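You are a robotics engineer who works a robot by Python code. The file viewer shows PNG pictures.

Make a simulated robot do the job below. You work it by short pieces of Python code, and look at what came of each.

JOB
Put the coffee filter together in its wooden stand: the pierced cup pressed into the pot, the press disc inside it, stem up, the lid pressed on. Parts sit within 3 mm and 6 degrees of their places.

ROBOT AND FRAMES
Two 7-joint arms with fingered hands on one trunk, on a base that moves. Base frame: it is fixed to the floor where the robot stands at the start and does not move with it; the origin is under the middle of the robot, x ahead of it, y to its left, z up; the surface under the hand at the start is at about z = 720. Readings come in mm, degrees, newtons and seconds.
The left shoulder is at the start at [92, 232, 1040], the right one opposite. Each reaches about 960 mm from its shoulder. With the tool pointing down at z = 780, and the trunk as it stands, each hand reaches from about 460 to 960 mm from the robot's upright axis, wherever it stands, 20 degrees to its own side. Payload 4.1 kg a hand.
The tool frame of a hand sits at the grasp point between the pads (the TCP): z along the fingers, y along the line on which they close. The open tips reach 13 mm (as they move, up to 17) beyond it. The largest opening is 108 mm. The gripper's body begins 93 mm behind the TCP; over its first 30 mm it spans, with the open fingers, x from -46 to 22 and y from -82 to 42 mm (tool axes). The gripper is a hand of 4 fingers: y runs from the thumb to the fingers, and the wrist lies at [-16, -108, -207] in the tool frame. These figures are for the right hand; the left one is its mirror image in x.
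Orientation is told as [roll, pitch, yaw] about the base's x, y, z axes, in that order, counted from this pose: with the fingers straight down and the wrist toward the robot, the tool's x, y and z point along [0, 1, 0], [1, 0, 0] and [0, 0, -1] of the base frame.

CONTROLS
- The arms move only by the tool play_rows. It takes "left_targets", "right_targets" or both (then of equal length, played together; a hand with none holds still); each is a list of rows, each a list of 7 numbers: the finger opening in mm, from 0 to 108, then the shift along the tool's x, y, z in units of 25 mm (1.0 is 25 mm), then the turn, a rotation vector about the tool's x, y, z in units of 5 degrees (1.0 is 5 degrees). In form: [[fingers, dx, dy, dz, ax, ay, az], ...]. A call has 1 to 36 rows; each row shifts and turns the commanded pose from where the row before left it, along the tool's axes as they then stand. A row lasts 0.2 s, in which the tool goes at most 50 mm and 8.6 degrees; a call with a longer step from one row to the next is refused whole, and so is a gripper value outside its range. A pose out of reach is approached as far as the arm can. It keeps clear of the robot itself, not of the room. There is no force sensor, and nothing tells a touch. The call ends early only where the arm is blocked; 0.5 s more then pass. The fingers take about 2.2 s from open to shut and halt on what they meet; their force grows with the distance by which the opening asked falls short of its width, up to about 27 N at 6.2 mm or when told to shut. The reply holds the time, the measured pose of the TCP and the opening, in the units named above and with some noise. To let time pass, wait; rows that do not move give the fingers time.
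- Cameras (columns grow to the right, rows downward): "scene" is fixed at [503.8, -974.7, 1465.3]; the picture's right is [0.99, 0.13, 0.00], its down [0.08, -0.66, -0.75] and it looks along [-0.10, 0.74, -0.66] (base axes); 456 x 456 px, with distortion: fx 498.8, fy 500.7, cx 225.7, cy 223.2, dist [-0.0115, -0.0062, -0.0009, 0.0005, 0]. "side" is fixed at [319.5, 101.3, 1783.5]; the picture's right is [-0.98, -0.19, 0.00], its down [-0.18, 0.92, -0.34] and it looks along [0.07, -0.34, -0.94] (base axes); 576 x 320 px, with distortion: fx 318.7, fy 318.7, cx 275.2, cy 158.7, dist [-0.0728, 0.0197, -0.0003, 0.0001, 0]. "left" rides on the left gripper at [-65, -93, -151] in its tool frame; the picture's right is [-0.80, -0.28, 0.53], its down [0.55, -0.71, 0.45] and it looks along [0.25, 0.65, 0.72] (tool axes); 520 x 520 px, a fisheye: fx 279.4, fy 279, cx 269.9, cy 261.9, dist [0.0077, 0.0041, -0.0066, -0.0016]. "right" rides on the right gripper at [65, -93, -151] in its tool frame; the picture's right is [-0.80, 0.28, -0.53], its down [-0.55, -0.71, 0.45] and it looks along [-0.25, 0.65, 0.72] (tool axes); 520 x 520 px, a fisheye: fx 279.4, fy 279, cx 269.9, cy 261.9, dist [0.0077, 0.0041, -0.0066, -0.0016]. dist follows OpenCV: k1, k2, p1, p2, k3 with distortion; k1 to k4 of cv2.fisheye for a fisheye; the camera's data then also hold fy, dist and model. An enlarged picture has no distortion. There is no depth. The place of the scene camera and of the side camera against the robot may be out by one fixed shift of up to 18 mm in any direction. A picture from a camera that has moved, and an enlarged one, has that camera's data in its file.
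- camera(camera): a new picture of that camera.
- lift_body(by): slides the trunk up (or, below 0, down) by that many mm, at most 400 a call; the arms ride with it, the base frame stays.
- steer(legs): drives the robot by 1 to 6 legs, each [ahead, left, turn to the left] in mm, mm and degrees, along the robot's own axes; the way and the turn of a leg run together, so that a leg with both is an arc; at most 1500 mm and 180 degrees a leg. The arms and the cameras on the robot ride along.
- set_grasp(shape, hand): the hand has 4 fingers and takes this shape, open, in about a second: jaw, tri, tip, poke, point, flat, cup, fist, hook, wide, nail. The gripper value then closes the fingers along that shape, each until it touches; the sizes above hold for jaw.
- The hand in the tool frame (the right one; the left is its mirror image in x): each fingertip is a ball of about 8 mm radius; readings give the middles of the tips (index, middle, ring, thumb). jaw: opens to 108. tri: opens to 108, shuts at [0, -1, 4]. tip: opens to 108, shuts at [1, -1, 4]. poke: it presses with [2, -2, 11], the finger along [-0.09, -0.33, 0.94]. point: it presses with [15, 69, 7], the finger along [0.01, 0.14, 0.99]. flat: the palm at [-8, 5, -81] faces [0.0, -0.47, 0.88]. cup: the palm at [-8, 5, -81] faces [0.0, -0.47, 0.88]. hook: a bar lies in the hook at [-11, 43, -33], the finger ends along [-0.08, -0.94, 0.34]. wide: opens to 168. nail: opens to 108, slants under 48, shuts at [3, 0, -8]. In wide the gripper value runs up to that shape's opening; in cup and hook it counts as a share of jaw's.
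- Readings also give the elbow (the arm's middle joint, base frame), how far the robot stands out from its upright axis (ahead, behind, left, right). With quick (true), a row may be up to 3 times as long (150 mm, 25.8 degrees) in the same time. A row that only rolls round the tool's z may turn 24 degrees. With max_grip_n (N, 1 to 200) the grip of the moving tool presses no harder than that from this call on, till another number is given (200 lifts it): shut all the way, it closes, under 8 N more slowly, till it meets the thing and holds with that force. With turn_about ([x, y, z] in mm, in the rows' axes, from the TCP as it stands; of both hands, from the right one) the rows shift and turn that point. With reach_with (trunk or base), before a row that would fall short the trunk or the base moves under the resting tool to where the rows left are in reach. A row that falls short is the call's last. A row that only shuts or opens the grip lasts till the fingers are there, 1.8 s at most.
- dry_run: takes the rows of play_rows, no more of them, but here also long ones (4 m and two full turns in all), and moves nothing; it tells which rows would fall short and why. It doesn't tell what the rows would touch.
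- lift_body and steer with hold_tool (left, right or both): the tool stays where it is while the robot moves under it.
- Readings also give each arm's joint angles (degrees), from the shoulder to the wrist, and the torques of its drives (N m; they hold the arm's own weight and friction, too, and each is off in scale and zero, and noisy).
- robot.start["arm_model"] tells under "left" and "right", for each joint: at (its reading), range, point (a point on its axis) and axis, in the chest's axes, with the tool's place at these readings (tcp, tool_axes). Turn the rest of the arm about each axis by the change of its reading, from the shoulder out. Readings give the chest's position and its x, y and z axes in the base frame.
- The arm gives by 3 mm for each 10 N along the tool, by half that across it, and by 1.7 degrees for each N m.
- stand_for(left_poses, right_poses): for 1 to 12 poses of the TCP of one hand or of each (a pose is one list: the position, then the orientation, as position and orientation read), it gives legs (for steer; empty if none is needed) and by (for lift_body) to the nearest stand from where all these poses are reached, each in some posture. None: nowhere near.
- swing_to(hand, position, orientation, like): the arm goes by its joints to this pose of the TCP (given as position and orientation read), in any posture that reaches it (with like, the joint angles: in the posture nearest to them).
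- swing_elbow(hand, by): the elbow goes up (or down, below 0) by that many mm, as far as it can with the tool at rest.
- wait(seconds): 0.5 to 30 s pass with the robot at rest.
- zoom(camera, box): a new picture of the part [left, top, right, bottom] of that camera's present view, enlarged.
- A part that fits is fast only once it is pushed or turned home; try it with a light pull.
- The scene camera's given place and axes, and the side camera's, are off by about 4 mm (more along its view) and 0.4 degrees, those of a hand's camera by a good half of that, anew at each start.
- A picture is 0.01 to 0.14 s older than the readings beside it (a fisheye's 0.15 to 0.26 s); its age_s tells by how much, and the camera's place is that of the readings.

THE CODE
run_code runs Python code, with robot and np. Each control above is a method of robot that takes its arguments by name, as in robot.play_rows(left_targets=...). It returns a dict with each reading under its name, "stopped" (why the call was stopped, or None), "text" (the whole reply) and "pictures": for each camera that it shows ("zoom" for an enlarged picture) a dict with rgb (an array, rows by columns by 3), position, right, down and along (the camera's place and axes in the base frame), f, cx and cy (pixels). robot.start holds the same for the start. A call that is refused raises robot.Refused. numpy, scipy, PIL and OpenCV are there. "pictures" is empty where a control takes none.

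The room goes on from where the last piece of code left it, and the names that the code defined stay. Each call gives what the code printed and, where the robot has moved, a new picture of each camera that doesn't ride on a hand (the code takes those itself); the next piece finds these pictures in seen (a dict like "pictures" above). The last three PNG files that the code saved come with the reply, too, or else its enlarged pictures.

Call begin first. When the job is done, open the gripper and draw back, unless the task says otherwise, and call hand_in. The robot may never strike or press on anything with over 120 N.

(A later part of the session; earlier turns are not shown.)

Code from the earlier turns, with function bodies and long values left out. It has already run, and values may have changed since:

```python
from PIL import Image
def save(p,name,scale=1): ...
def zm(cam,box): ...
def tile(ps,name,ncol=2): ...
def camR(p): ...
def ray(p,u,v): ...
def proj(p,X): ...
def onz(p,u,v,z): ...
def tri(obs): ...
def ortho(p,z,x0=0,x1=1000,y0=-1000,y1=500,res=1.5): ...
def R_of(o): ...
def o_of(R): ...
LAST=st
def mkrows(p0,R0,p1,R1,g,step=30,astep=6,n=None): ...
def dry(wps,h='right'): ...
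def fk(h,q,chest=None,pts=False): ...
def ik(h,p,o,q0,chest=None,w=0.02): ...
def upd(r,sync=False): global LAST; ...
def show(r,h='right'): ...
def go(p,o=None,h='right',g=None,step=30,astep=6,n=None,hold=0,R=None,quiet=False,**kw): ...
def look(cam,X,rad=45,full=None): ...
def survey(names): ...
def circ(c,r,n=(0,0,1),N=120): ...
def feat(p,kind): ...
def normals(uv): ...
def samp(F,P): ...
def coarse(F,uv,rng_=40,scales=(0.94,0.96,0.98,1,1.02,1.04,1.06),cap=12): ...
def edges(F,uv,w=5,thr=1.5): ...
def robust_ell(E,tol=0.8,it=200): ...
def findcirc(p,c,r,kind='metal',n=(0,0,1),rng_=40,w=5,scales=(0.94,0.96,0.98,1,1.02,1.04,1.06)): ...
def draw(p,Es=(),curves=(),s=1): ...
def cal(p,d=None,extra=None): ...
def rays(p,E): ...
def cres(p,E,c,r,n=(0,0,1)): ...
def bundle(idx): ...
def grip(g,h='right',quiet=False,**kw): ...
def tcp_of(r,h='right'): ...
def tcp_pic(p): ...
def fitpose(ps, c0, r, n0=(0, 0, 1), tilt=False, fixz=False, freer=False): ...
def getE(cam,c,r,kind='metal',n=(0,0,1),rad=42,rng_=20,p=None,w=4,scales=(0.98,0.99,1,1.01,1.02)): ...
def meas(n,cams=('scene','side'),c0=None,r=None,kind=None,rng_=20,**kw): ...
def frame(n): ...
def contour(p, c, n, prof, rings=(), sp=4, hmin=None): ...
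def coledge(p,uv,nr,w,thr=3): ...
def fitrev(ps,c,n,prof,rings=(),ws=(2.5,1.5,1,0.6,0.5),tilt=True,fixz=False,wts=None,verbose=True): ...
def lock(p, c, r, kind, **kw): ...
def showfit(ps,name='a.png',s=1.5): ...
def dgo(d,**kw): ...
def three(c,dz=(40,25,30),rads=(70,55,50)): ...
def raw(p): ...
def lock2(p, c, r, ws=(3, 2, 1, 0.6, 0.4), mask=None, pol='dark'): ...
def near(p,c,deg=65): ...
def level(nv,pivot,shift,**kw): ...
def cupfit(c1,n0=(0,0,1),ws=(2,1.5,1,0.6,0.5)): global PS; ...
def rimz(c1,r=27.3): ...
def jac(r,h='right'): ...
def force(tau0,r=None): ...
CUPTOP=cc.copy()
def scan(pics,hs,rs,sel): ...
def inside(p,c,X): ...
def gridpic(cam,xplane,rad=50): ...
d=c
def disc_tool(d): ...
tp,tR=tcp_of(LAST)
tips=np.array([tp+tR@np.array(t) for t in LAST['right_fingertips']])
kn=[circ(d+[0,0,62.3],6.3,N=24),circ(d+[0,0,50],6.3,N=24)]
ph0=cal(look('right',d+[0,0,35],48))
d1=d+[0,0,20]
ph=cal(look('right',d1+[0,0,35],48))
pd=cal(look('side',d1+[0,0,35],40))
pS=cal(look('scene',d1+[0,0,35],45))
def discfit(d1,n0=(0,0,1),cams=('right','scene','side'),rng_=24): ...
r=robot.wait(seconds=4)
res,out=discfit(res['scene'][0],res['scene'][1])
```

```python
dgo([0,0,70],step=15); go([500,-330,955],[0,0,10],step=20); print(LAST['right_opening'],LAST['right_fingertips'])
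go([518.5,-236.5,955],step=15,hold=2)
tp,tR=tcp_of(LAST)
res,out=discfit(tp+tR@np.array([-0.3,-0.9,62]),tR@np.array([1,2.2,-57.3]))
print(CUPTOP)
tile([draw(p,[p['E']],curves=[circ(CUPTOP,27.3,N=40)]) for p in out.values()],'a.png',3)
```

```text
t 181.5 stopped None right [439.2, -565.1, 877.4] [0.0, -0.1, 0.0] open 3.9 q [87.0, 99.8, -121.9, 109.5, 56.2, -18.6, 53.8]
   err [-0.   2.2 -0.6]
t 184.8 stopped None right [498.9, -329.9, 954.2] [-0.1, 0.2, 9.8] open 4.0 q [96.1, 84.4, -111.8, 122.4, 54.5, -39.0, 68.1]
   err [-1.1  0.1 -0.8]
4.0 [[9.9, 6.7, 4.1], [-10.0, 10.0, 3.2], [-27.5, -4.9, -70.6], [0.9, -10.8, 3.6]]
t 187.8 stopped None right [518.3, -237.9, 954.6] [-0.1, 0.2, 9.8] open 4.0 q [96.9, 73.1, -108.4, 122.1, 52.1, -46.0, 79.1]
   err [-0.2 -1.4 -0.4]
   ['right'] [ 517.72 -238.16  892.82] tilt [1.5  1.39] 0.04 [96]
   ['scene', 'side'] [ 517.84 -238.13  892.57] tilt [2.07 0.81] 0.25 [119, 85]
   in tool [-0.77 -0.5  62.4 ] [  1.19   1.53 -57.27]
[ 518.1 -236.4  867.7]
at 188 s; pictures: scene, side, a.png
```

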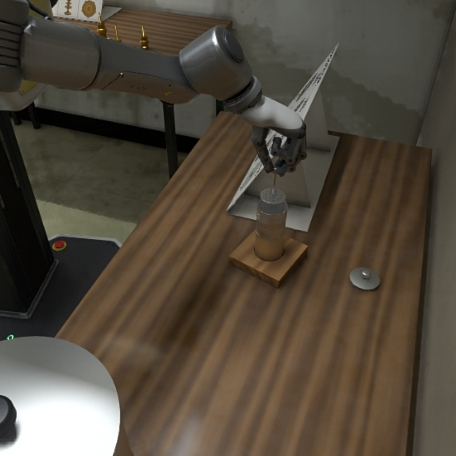

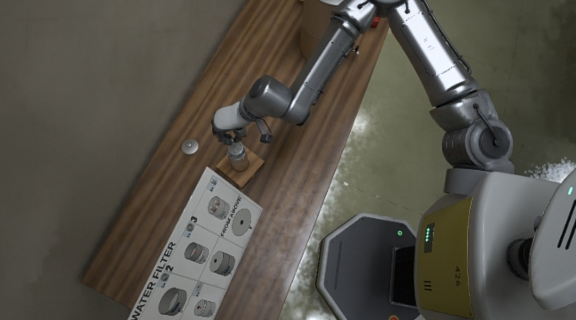

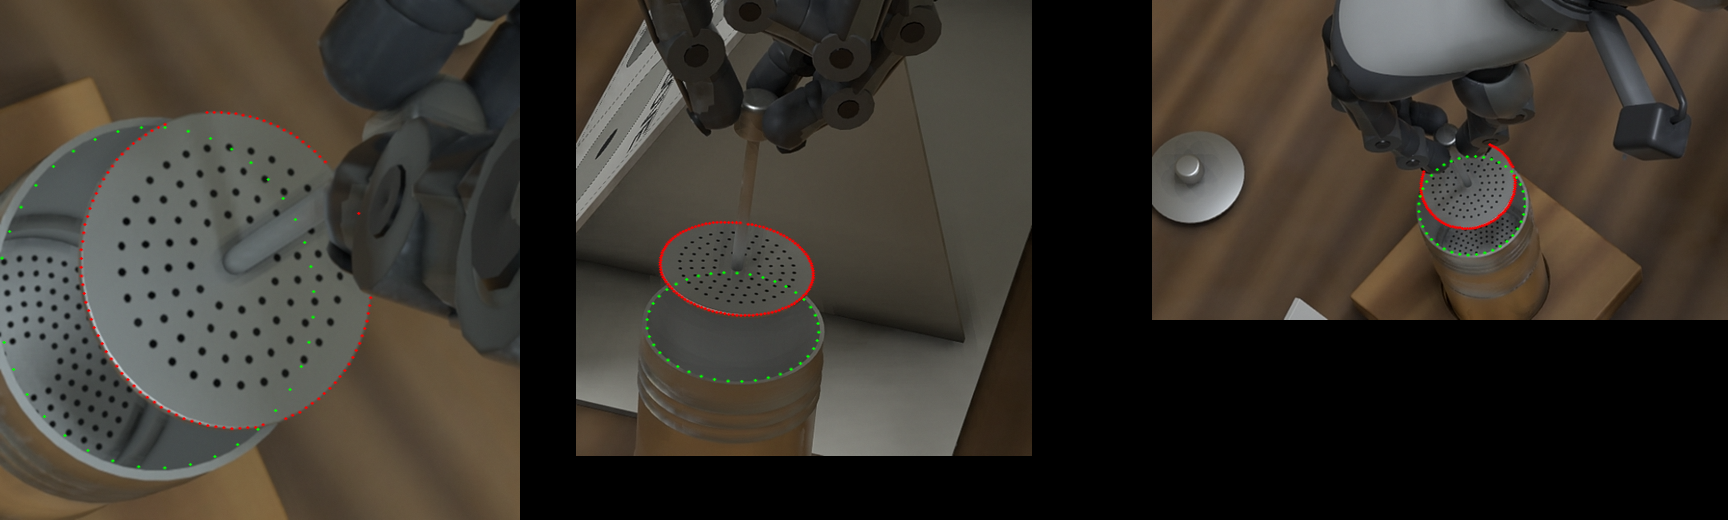

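```python
c,n=res['scene'][0],res['right'][1]
level(n,c,[CUPTOP[0]-c[0],CUPTOP[1]-c[1],-16],n=4,hold=2)
res,out=discfit(np.r_[CUPTOP[:2],c[2]-16],rng_=10)
c=res['scene'][0]; print('off',c-CUPTOP)
if np.linalg.norm((c-CUPTOP)[:2])<2:
    dgo([CUPTOP[0]-c[0],CUPTOP[1]-c[1],0],n=1,quiet=True)
    dgo([0,0,-20],step=4,hold=2)
    d1=np.r_[CUPTOP[:2],c[2]-20]
    PS=[cal(look('scene',d1+[0,0,25],45)),cal(look('right',d1+[0,0,12],42)),cal(look('side',d1+[0,0,10],36))]
    tile([draw(p,curves=[circ(CUPTOP,27.3,N=40),circ(d1,23.8,N=40)],s=1.4) for p in PS],'a.png')
```

```text
t 189.5 stopped None right [515.7, -237.4, 938.4] [1.4, -1.6, 9.8] open 4.0 q [92.7, 73.9, -107.4, 122.5, 45.5, -44.3, 82.9]
   err [-1.5 -1.1 -0.6]
   ['right'] [ 518.26 -237.48  876.07] tilt [-0.22 -0.18] 0.05 [96]
   ['scene', 'side'] [ 518.23 -237.19  876.34] tilt [ 0.41 -0.93] 0.21 [108, 90]
   in tool [-0.99 -0.18 63.32] [  1.28   1.41 -57.27]
off [ 0.1 -0.7  8.6]
t 192.1 stopped None right [516.4, -236.0, 917.8] [1.3, -1.8, 9.8] open 4.0 q [90.0, 72.4, -108.0, 121.4, 41.1, -43.6, 85.7]
   err [-0.7 -0.4 -1.2]
at 192 s; pictures: scene, side, a.png
```

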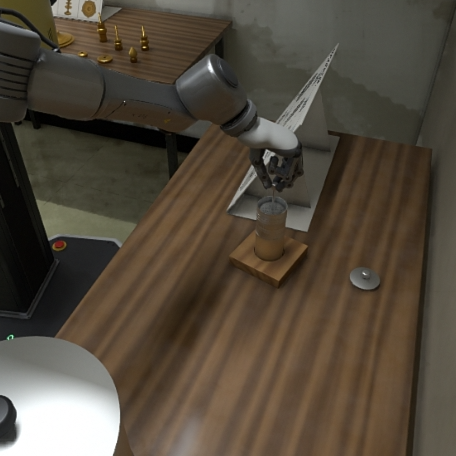

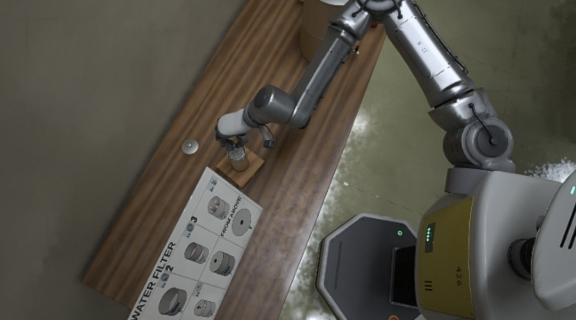

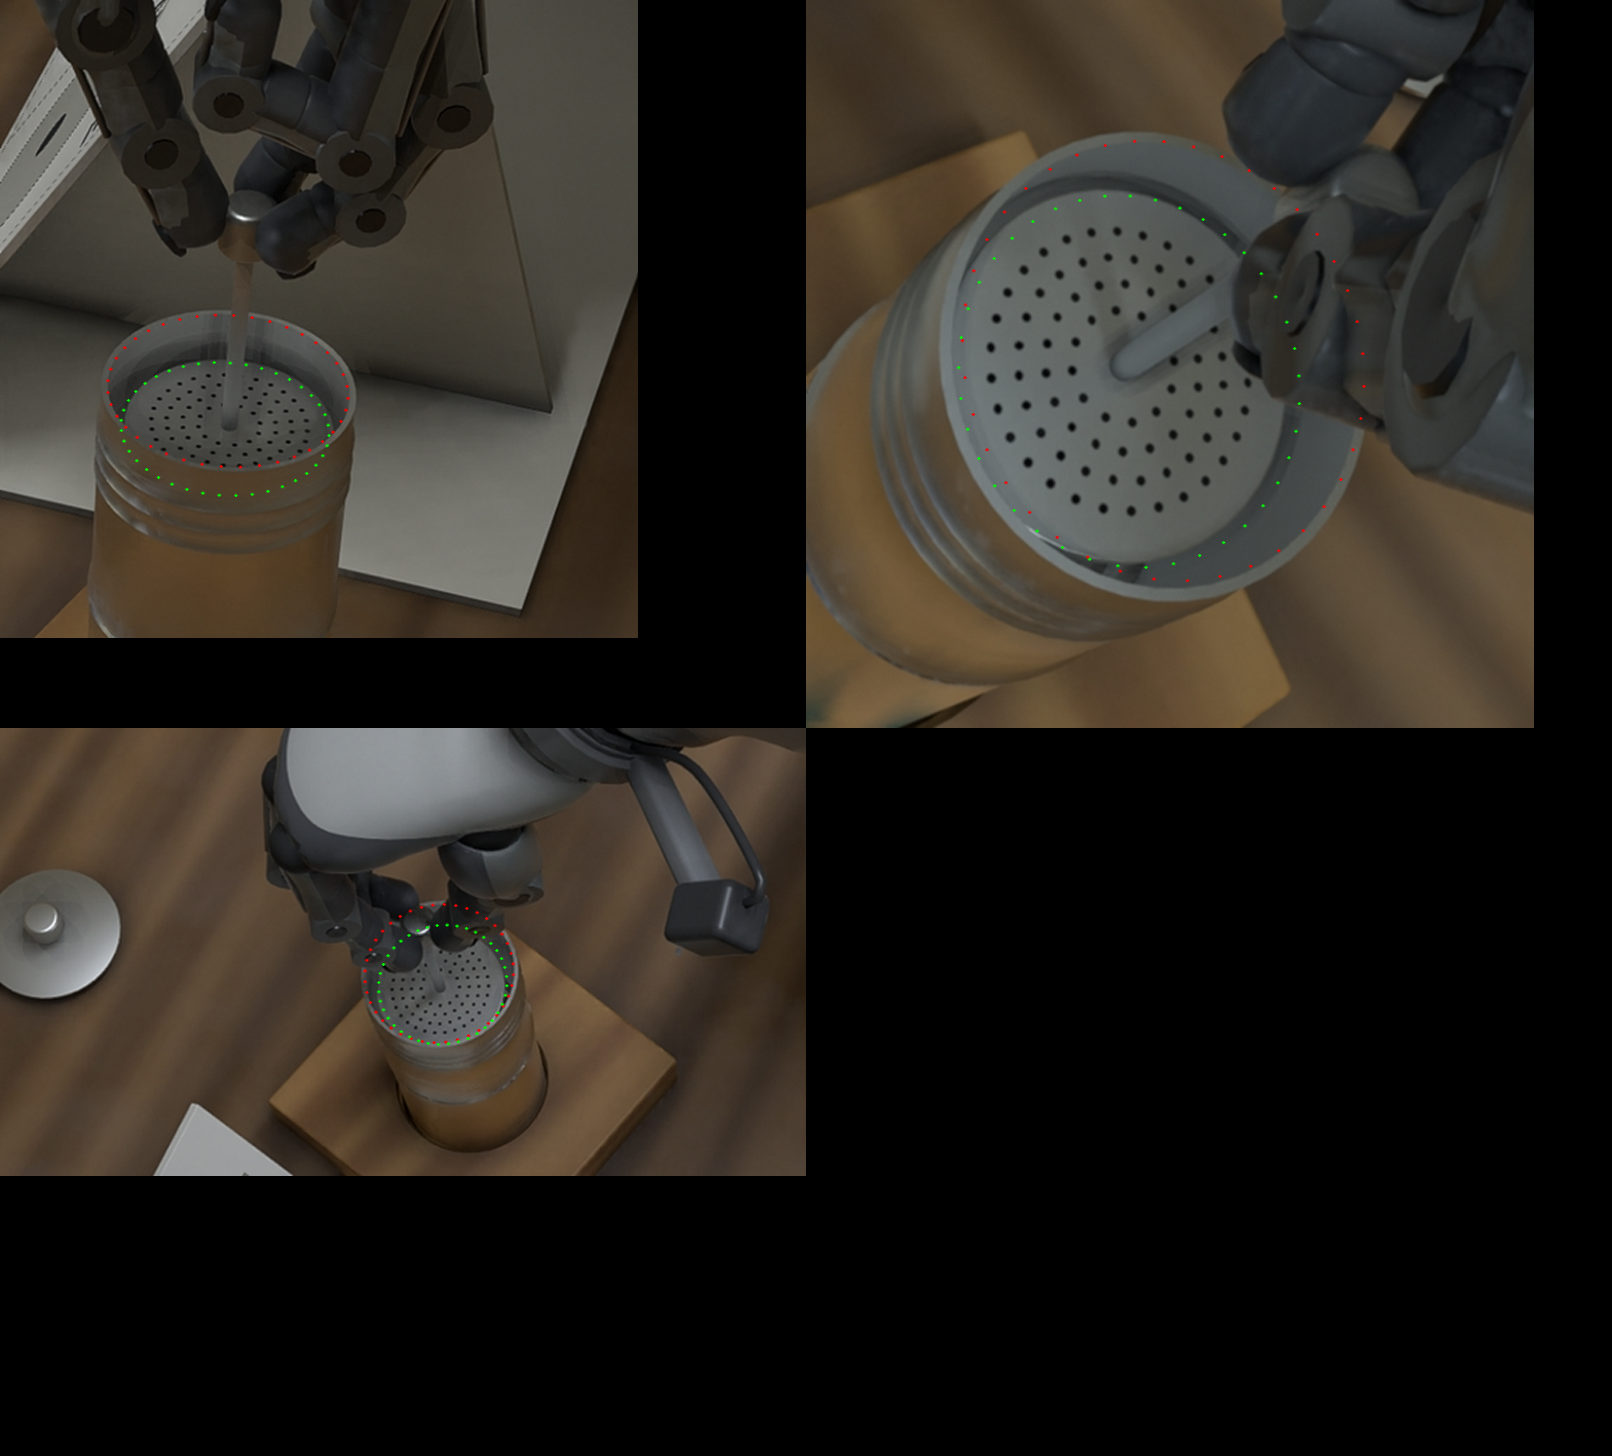

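```python
def rim_hand(p,c0=None):
    c,n=fitrev([p],CUPTOP if c0 is None else c0,[0,0,1],None,rings=[(0,27.35),(0,28.8)],tilt=False,ws=(2.5,1.5,0.6,0.4),verbose=False); return c
def knob(c0):
    ps=[cal(look(cam,c0,25)) for cam in('scene','side')]
    c,n=fitrev(ps,c0,[0,0,1],None,rings=[(-0.6,5.6)],tilt=False,ws=(1.5,1,0.6),verbose=False); return c,ps
cr=rim_hand(PS[1]); cd,nd=fitrev([PS[1]],d1+cr-CUPTOP,[0,0,1],None,rings=[(0,23.8)],ws=(1.5,1,0.5,0.4))
tp,tR=tcp_pic(raw(PS[1])); DT=tR.T@(cd-tp); print('rim',cr,'disc-rim',cd-cr,'in tool',DT)
c2,_=fitrev([PS[0],PS[2]],d1,[0,0,1],None,rings=[(0,23.8)],tilt=False,ws=(1.2,0.8,0.5)); print(c2-CUPTOP)
dgo([-0.5,0,-37],step=4,hold=2)
d1=np.r_[CUPTOP[:2],c2[2]-37]
PS=[cal(look('scene',CUPTOP+[0,0,5],40)),cal(look('right',CUPTOP+[0,0,-10],45)),cal(look('side',CUPTOP+[0,0,-15],36))]
cr=rim_hand(PS[1]); tp,tR=tcp_pic(raw(PS[1])); print('rim',cr,'pred disc-rim',tp+tR@DT-cr)
tile([draw(PS[0],curves=[circ(CUPTOP,27.3,N=40),circ(d1+[0,0,62.3],6.3,N=20)],s=1.6),draw(PS[1],curves=[circ(cr,27.3,N=40),circ(tp+tR@DT,23.8,N=40)],s=1.6)],'a.png')
Image.fromarray(draw(PS[2],curves=[circ(CUPTOP,27.3,N=40),circ(d1+[0,0,62.3],6.3,N=20),circ(d1,23.8,N=40)],s=2.6)).save('b.png')
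```

```text
fit [ 517.69 -234.54  855.59] tilt [-0.79 -0.01] med 0.06 [92]
rim [ 516.4 -235.6  869. ] disc-rim [  1.3   1.1 -13.4] in tool [-0.7 -0.7 62.3]
fit [ 518.74 -234.9   855.9 ] tilt [0. 0.] med 0.14 [64, 88]
[  0.6   1.5 -11.8]
t 195.0 stopped None right [516.7, -234.7, 880.3] [1.3, -1.8, 9.8] open 4.0 q [84.5, 70.5, -107.0, 119.4, 35.2, -43.1, 88.4]
   err [ 0.1  0.9 -1.7]
rim [ 517.5 -235.1  868.6] pred disc-rim [  0.6   1.2 -50. ]
at 195 s; pictures: scene, side, a.png, b.png
```

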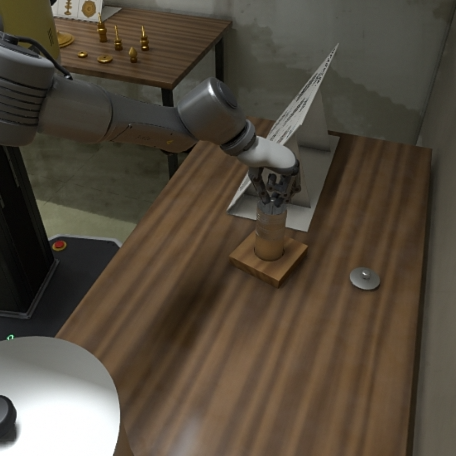

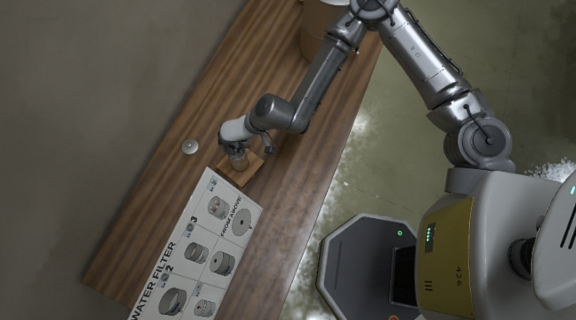

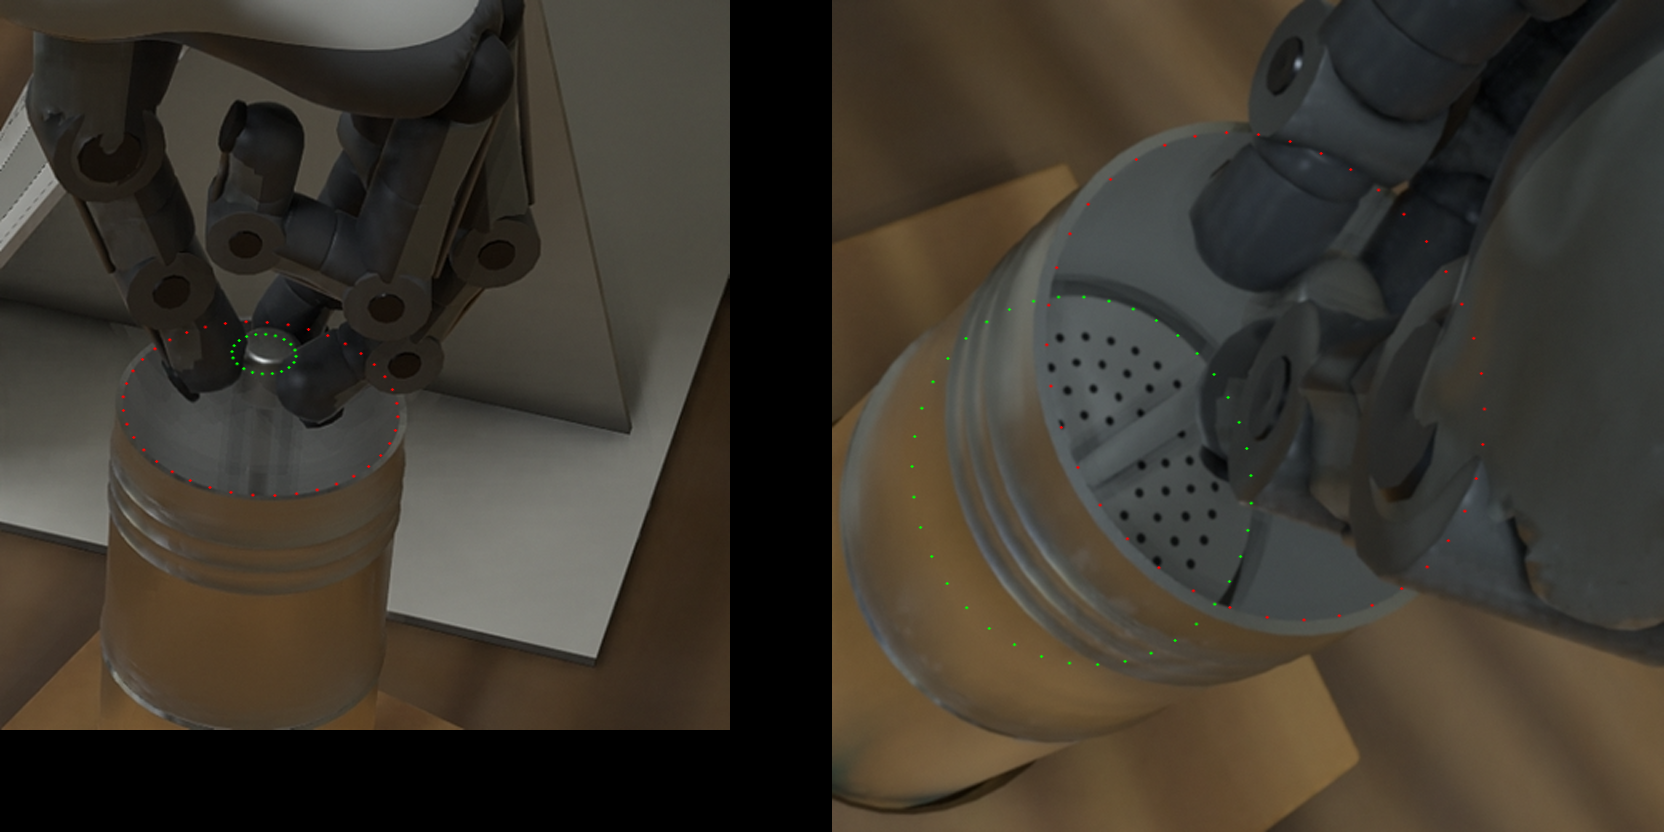

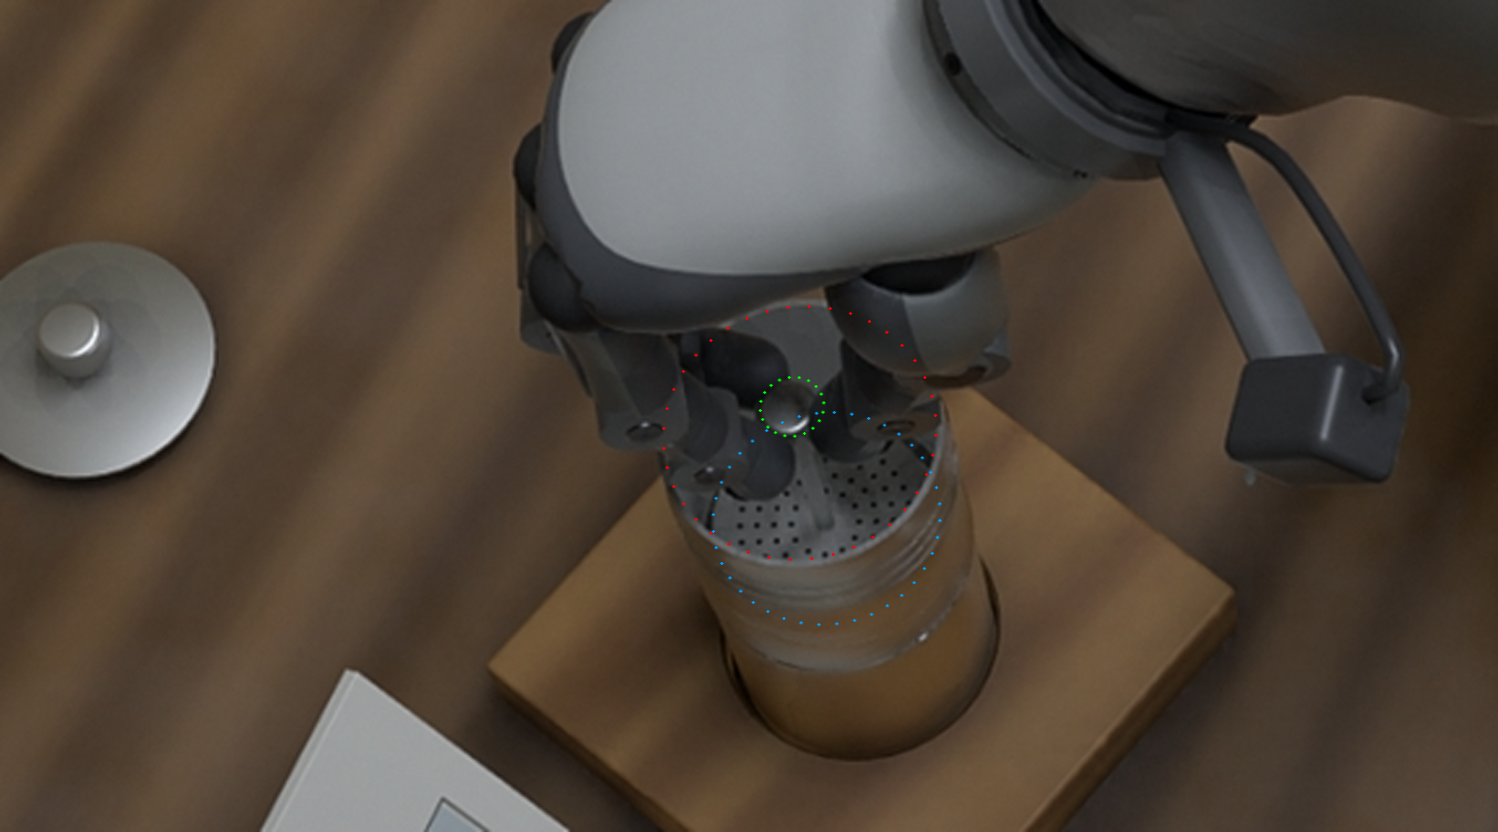

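```python
TAU0=np.array(LAST['right_joint torques'])
def discchk(name='a.png'):
    global PS
    PS=[cal(look('scene',CUPTOP+[0,0,5],40)),cal(look('right',CUPTOP+[0,0,-10],45)),cal(look('side',CUPTOP+[0,0,-15],36))]
    cr=rim_hand(PS[1]); tp,tR=tcp_pic(raw(PS[1])); off=tp+tR@DT-cr; print('rim',cr,'pred disc-rim',off,'F',force(TAU0),LAST['right_opening'])
    d1=CUPTOP+off
    tile([draw(PS[0],curves=[circ(CUPTOP,27.3,N=40),circ(d1+[0,0,62.3],6.3,N=20)],s=1.6),draw(PS[1],curves=[circ(cr,27.3,N=40),circ(tp+tR@DT,23.8,N=40)],s=1.6)],name)
    return off
dgo([-0.7,-1.1,-4],n=2,hold=2); off=discchk()
dgo([-off[0]*0.7,-off[1]*0.7,-4],n=3,hold=2); off=discchk()
```

```text
t 196.3 stopped None right [516.5, -236.3, 876.9] [1.3, -1.8, 9.8] open 4.0 q [83.8, 70.5, -106.9, 119.3, 34.5, -43.1, 88.6]
   err [ 0.6  0.4 -1.1]
rim [ 516.5 -234.4  870.2] pred disc-rim [  0.9  -1.4 -55.2] F [ 0.3  0.1 -0.1] 4.0
t 197.8 stopped None right [515.4, -235.2, 874.2] [1.3, -1.8, 9.8] open 4.0 q [83.4, 70.4, -106.8, 119.3, 34.0, -43.2, 88.9]
   err [0.2 0.5 0.2]
rim [ 516.  -234.5  871.4] pred disc-rim [  0.5  -0.9 -59.1] F [ 1.1  0.3 -0.6] 4.0
at 198 s; pictures: scene, side, a.png
```

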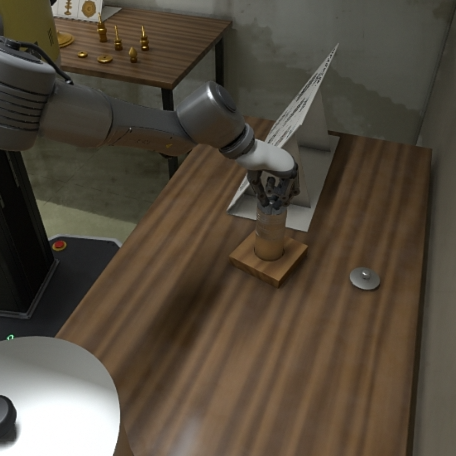

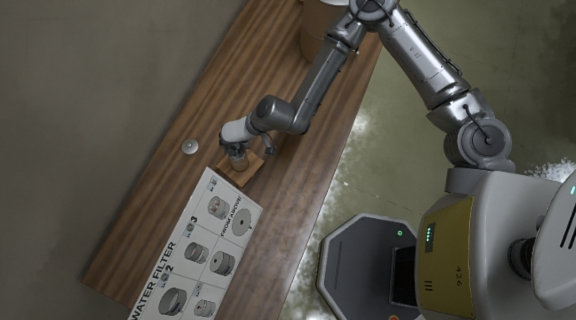

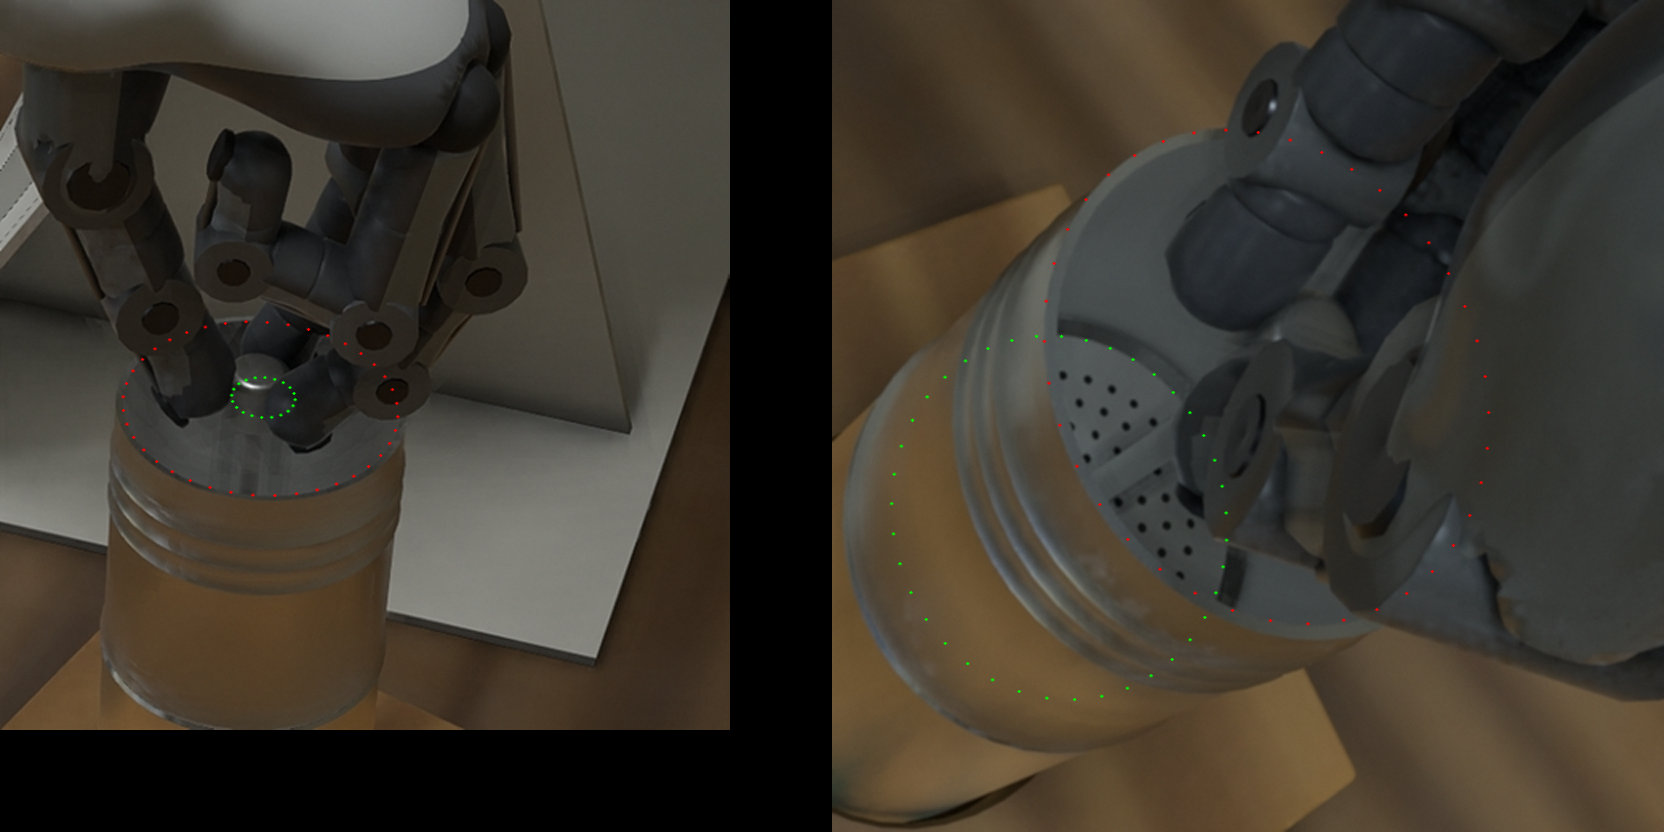

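```python
from scipy.optimize import minimize
def rim_hand(p,c0=None,rng_=3.0):
    c0=CUPTOP if c0 is None else c0
    Fd=feat(p,'dark'); Fm=feat(p,'metal')
    Xi=circ([0,0,0],27.35,N=120); Xo=circ([0,0,0],28.8,N=120)
    ni=normals(proj(p,Xi+c0)); 
    def sc(x):
        ui=proj(p,Xi+c0+x); uo=proj(p,Xo+c0+x)
        return -(np.clip(samp(Fd,ui-1.3*ni)-samp(Fd,ui+1.3*ni),-6,6).mean()+np.clip(samp(Fm,uo-1.3*ni)-samp(Fm,uo+1.3*ni),-6,6).mean())
    v=(c0-p['position']); v/=np.linalg.norm(v); Fr=frame(v)
    g=np.arange(-rng_,rng_+.01,0.4)
    best=min((sc(Fr@[a,b,e]),a,b,e) for a in g for b in g for e in (-3,-1.5,0,1.5,3))
    s=minimize(lambda y:sc(Fr@y),best[1:],method='Nelder-Mead',options={'initial_simplex':np.array(best[1:])+np.vstack([np.zeros(3),np.diag([.2,.2,.8])]),'xatol':0.02,'fatol':1e-3})
    return c0+Fr@s.x
off=discchk()
kp,kps=knob(CUPTOP+off+[0,0,63.7]); print('knob-rim',kp-CUPTOP)
tile([draw(p,[p['M'][::6]],s=1.3) for p in kps],'b.png'); robot.wait(seconds=0.5);
```

```text
rim [ 517.9 -236.3  868.5] pred disc-rim [ -1.4   1.  -56.2] F [ 1.1  0.3 -0.6] 4.0
knob-rim [-1.1  0.8  9. ]
at 198 s; pictures: scene, side, a.png, b.png
```

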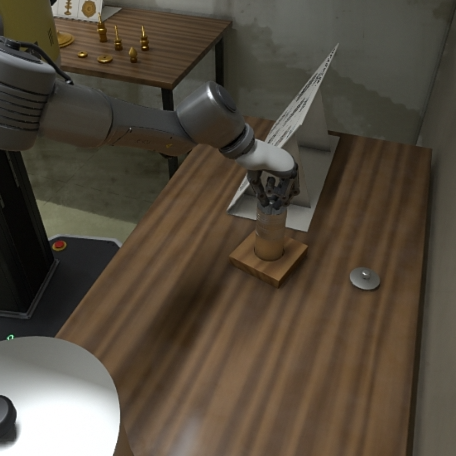

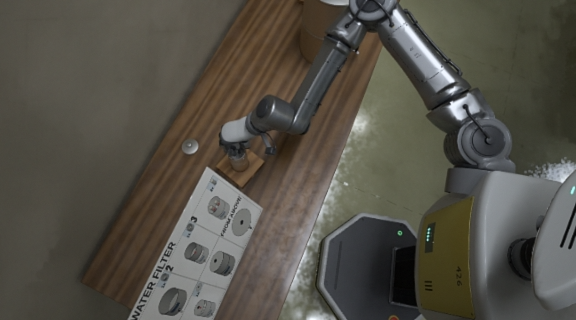

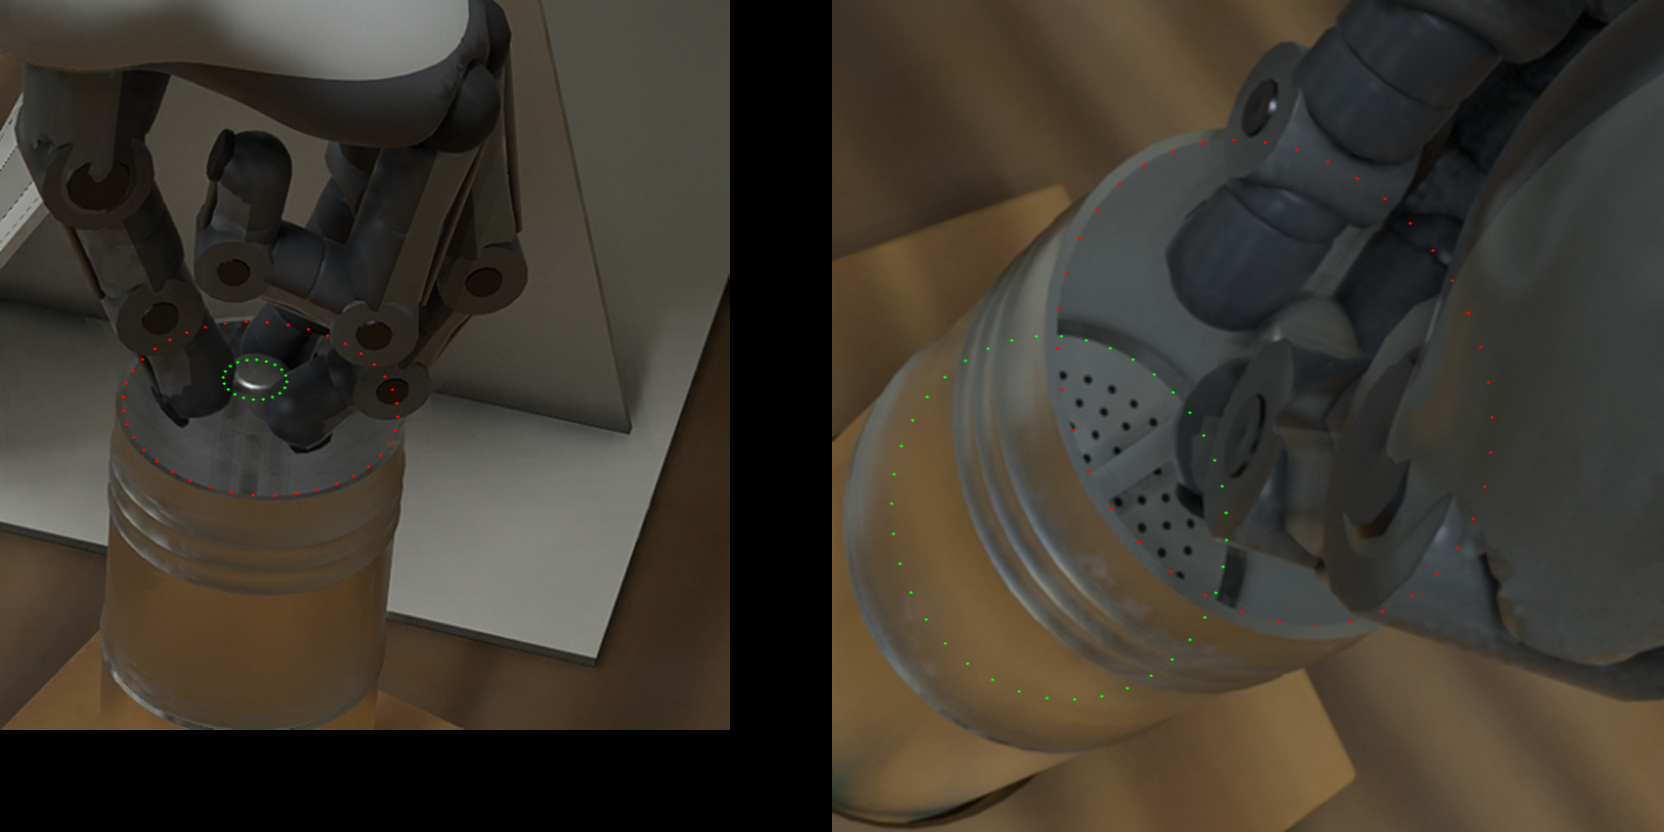

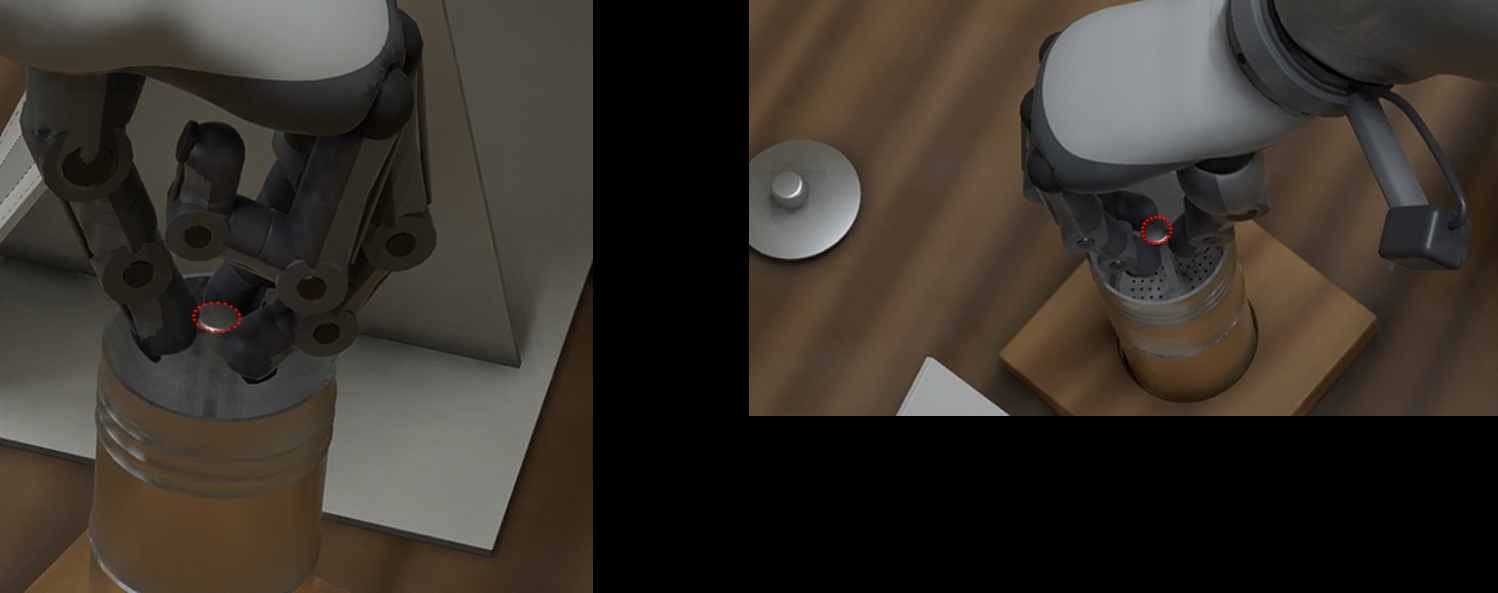

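```python
dgo([1.0,-0.8,-3],n=2,hold=2); off=discchk()
kp,kps=knob(CUPTOP+off+[0,0,64.5]); print('knob-rim',kp-CUPTOP)
m=np.clip((off+(kp-CUPTOP))/2,-1.5,1.5)
dgo([-m[0]*0.6,-m[1]*0.6,-2.5],n=2,hold=2); off=discchk()
kp,kps=knob(CUPTOP+off+[0,0,64.5]); print('knob-rim',kp-CUPTOP); print(LAST['right_fingertips'])
```

```text
t 199.6 stopped None right [516.6, -236.5, 870.5] [1.3, -1.7, 9.8] open 4.0 q [82.9, 70.1, -106.7, 118.7, 33.6, -42.9, 88.9]
   err [ 0.4  0.  -0.5]
rim [ 519.7 -236.5  865.5] pred disc-rim [ -0.6   0.5 -58.3] F [ 1.1  0.4 -0.8] 4.0
knob-rim [ 0.5 -0.1  4.9]
t 200.9 stopped None right [516.9, -237.2, 867.0] [1.3, -1.7, 9.8] open 4.0 q [82.5, 70.0, -106.6, 118.5, 33.3, -42.7, 89.0]
   err [ 0.6 -0.6 -1.5]
rim [ 518.1 -236.1  868.2] pred disc-rim [  0.4  -1.  -63. ] F [ 1.1  0.3 -0.9] 4.0
knob-rim [ 0.8 -1.2  2.1]
[[9.9, 6.7, 4.1], [-10.0, 10.0, 3.2], [-27.5, -4.9, -70.6], [0.9, -10.8, 3.6]]
at 201 s; pictures: scene, side, a.png
```

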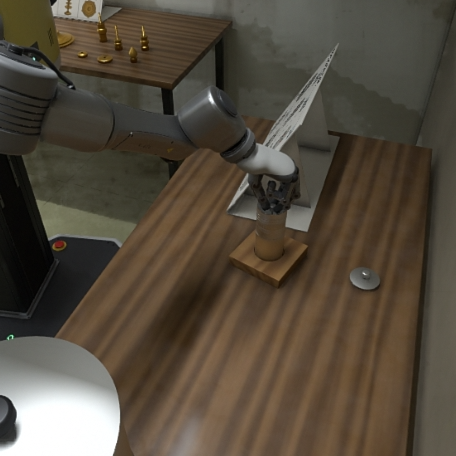

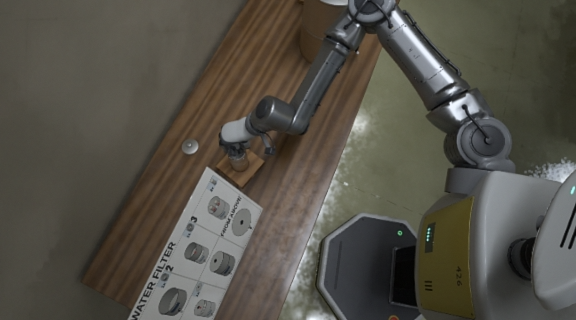

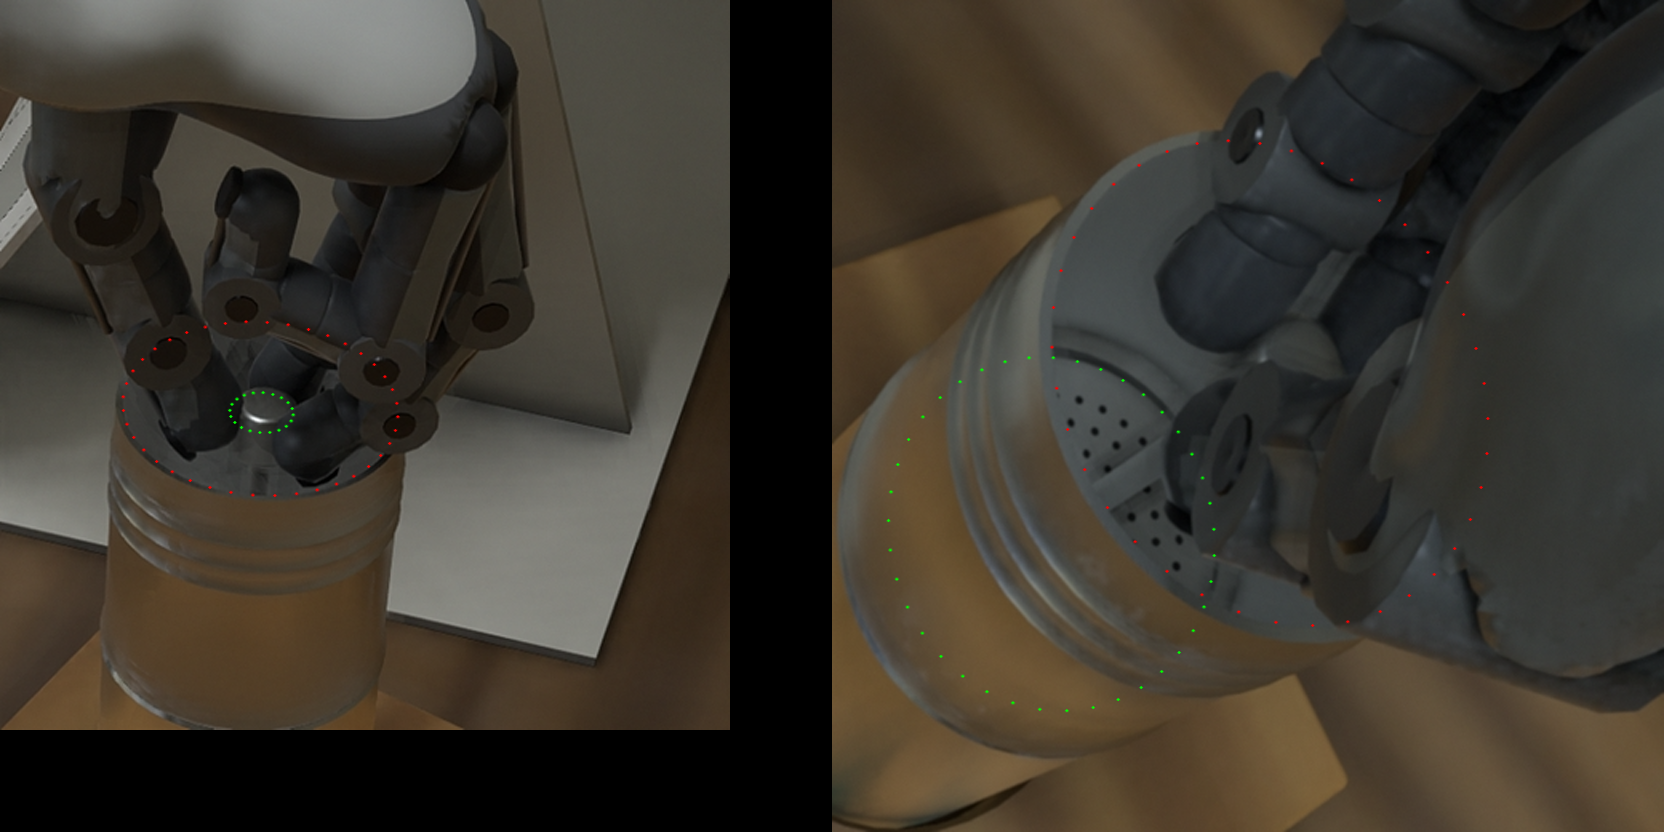

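```python
dgo([-0.6,0.6,0.5],n=1,hold=1)
grip(9); grip(13)
r=robot.wait(seconds=0.5); upd(r)
PS=[cal(look('scene',CUPTOP+[0,0,5],40)),cal(look('right',CUPTOP+[0,0,-10],45))]
print(force(TAU0),LAST['right_fingertips'])
tile([draw(p,curves=[circ(CUPTOP,27.3,N=40),circ(CUPTOP+[0,0,-5.5],6.3,N=20)],s=1.6) for p in PS],'a.png')
```

```text
t 201.8 stopped None right [516.0, -236.0, 869.3] [1.2, -1.8, 9.8] open 4.0 q [82.5, 70.1, -106.6, 118.8, 33.3, -43.0, 89.1]
   err [0.3 0.  0.3]
grip 9 -> 7.2 [[9.2, 10.9, 3.8], [-9.6, 11.9, 3.9], [-26.9, -5.9, -67.3], [0.1, -12.5, 2.9]] [515.9, -235.9, 869.4] None
grip 13 -> 11.1 [[9.9, 13.2, 4.6], [-9.7, 14.3, 4.2], [-26.8, -7.7, -60.0], [-0.6, -14.6, 3.2]] [515.9, -236.0, 869.4] None
[ 0.8  0.3 -0.1] [[10.3, 13.7, 5.1], [-9.7, 14.3, 4.2], [-26.8, -7.7, -60.0], [-0.6, -14.6, 3.2]]
at 204 s; pictures: scene, side, a.png
```

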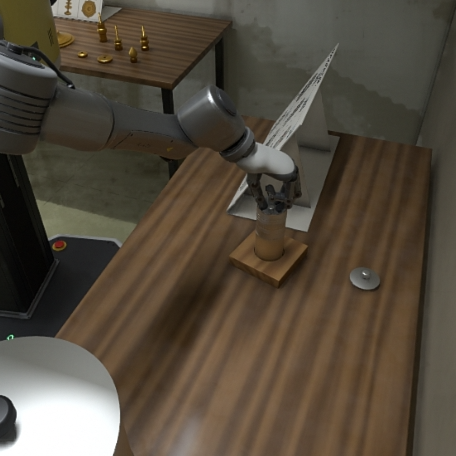

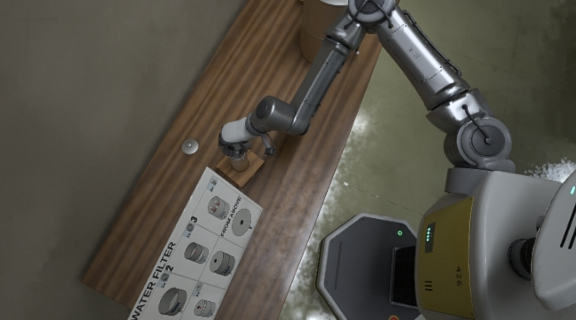

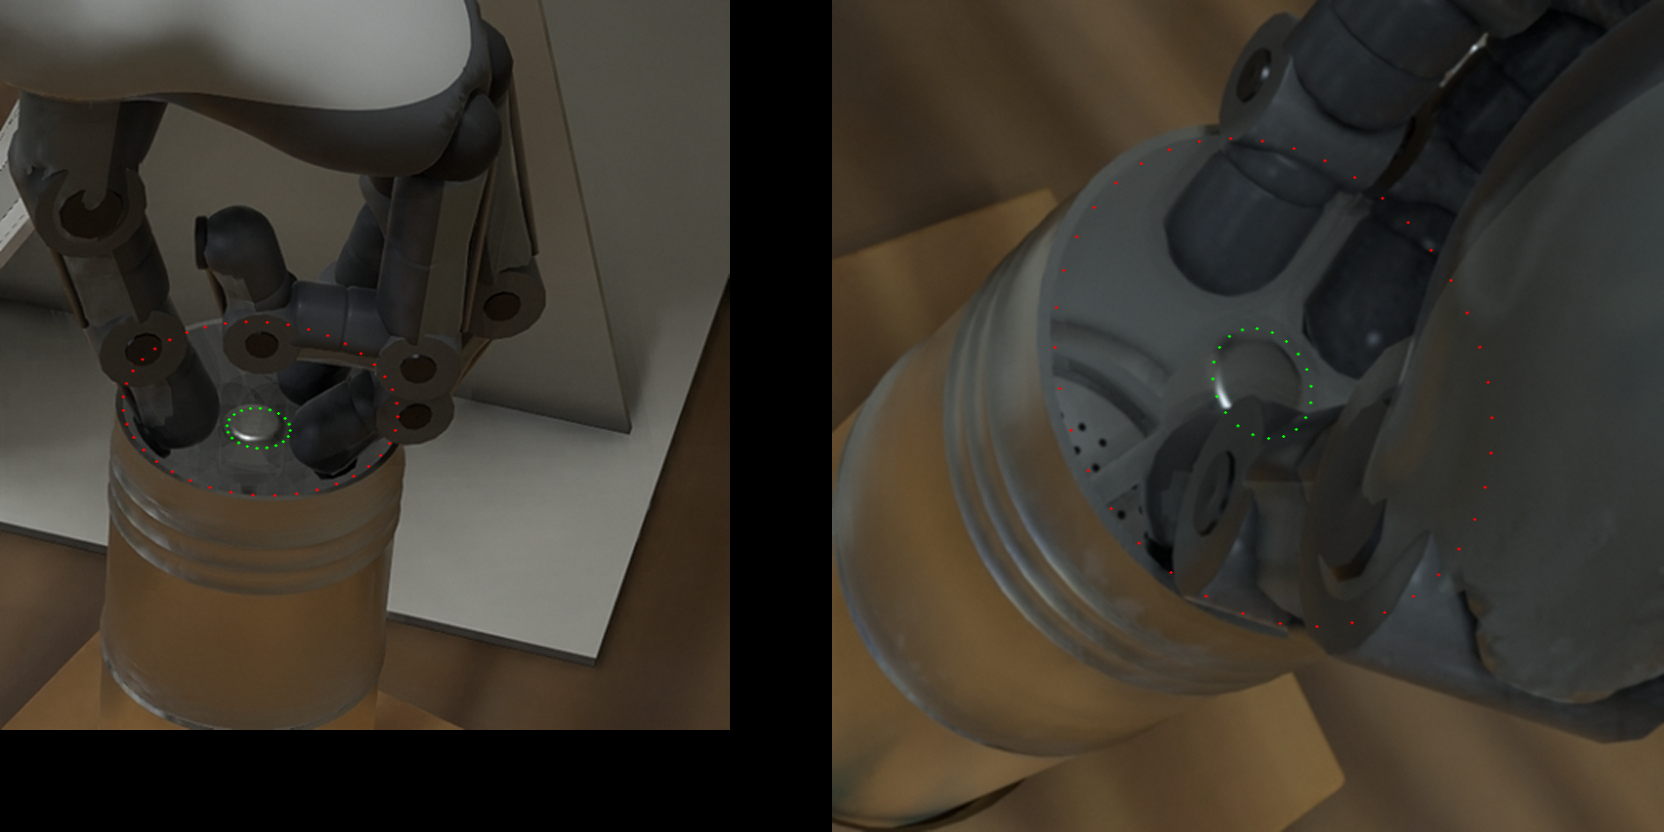

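```python
dgo([0,0,15],step=3); dgo([0,0,35],step=10)
go([590,-290,925],[0,0,10],step=20,hold=2)
cc,ps=rimz(CUPTOP); CUPTOP=cc.copy()
kp,kps=knob(CUPTOP+[0,0,-4]); print('knob-rim',kp-CUPTOP)
ph=cal(look('right',CUPTOP+[0,0,-30],42))
cr=rim_hand(ph); print(cr)
cd,nd=fitrev([ph],cr+[0,0,-68],[0,0,1],None,rings=[(0,23.8)],ws=(1.2,0.8,0.5,0.4),tilt=False); print('disc-rim',cd-cr)
tile([draw(kps[0],[kps[0]['M'][::6]],s=1.6),draw(ph,curves=[circ(cr,27.3,N=40),circ(cd,23.8,N=40)],s=1.6)],'a.png')
Image.fromarray(draw(kps[1],s=2.6)).save('b.png')
```

```text
t 205.5 stopped None right [514.6, -236.4, 882.6] [1.2, -1.8, 9.8] open 11.1 q [85.5, 70.9, -108.0, 119.9, 35.2, -42.8, 88.8]
   err [-1.1 -0.4 -1.4]
t 206.7 stopped None right [513.3, -236.5, 916.1] [1.2, -1.8, 9.8] open 11.1 q [89.6, 72.8, -107.6, 121.9, 40.9, -43.8, 85.6]
   err [-2.4 -0.5 -2.9]
t 208.3 stopped None right [589.7, -287.7, 923.7] [0.1, -0.2, 10.0] open 11.1 q [93.5, 69.2, -110.7, 105.7, 57.6, -35.1, 68.4]
   err [-0.3  2.3 -1.3]
fit [ 518.1  -236.3   867.81] tilt [0. 0.] med 0.12 [238, 166]
knob-rim [-1.1  0.2 -3.8]
[ 518.9 -235.3  869.5]
fit [ 519.58 -235.38  801.57] tilt [0. 0.] med 0.15 [92]
disc-rim [  0.7  -0.  -67.9]
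at 208 s; pictures: scene, side, a.png, b.png
```

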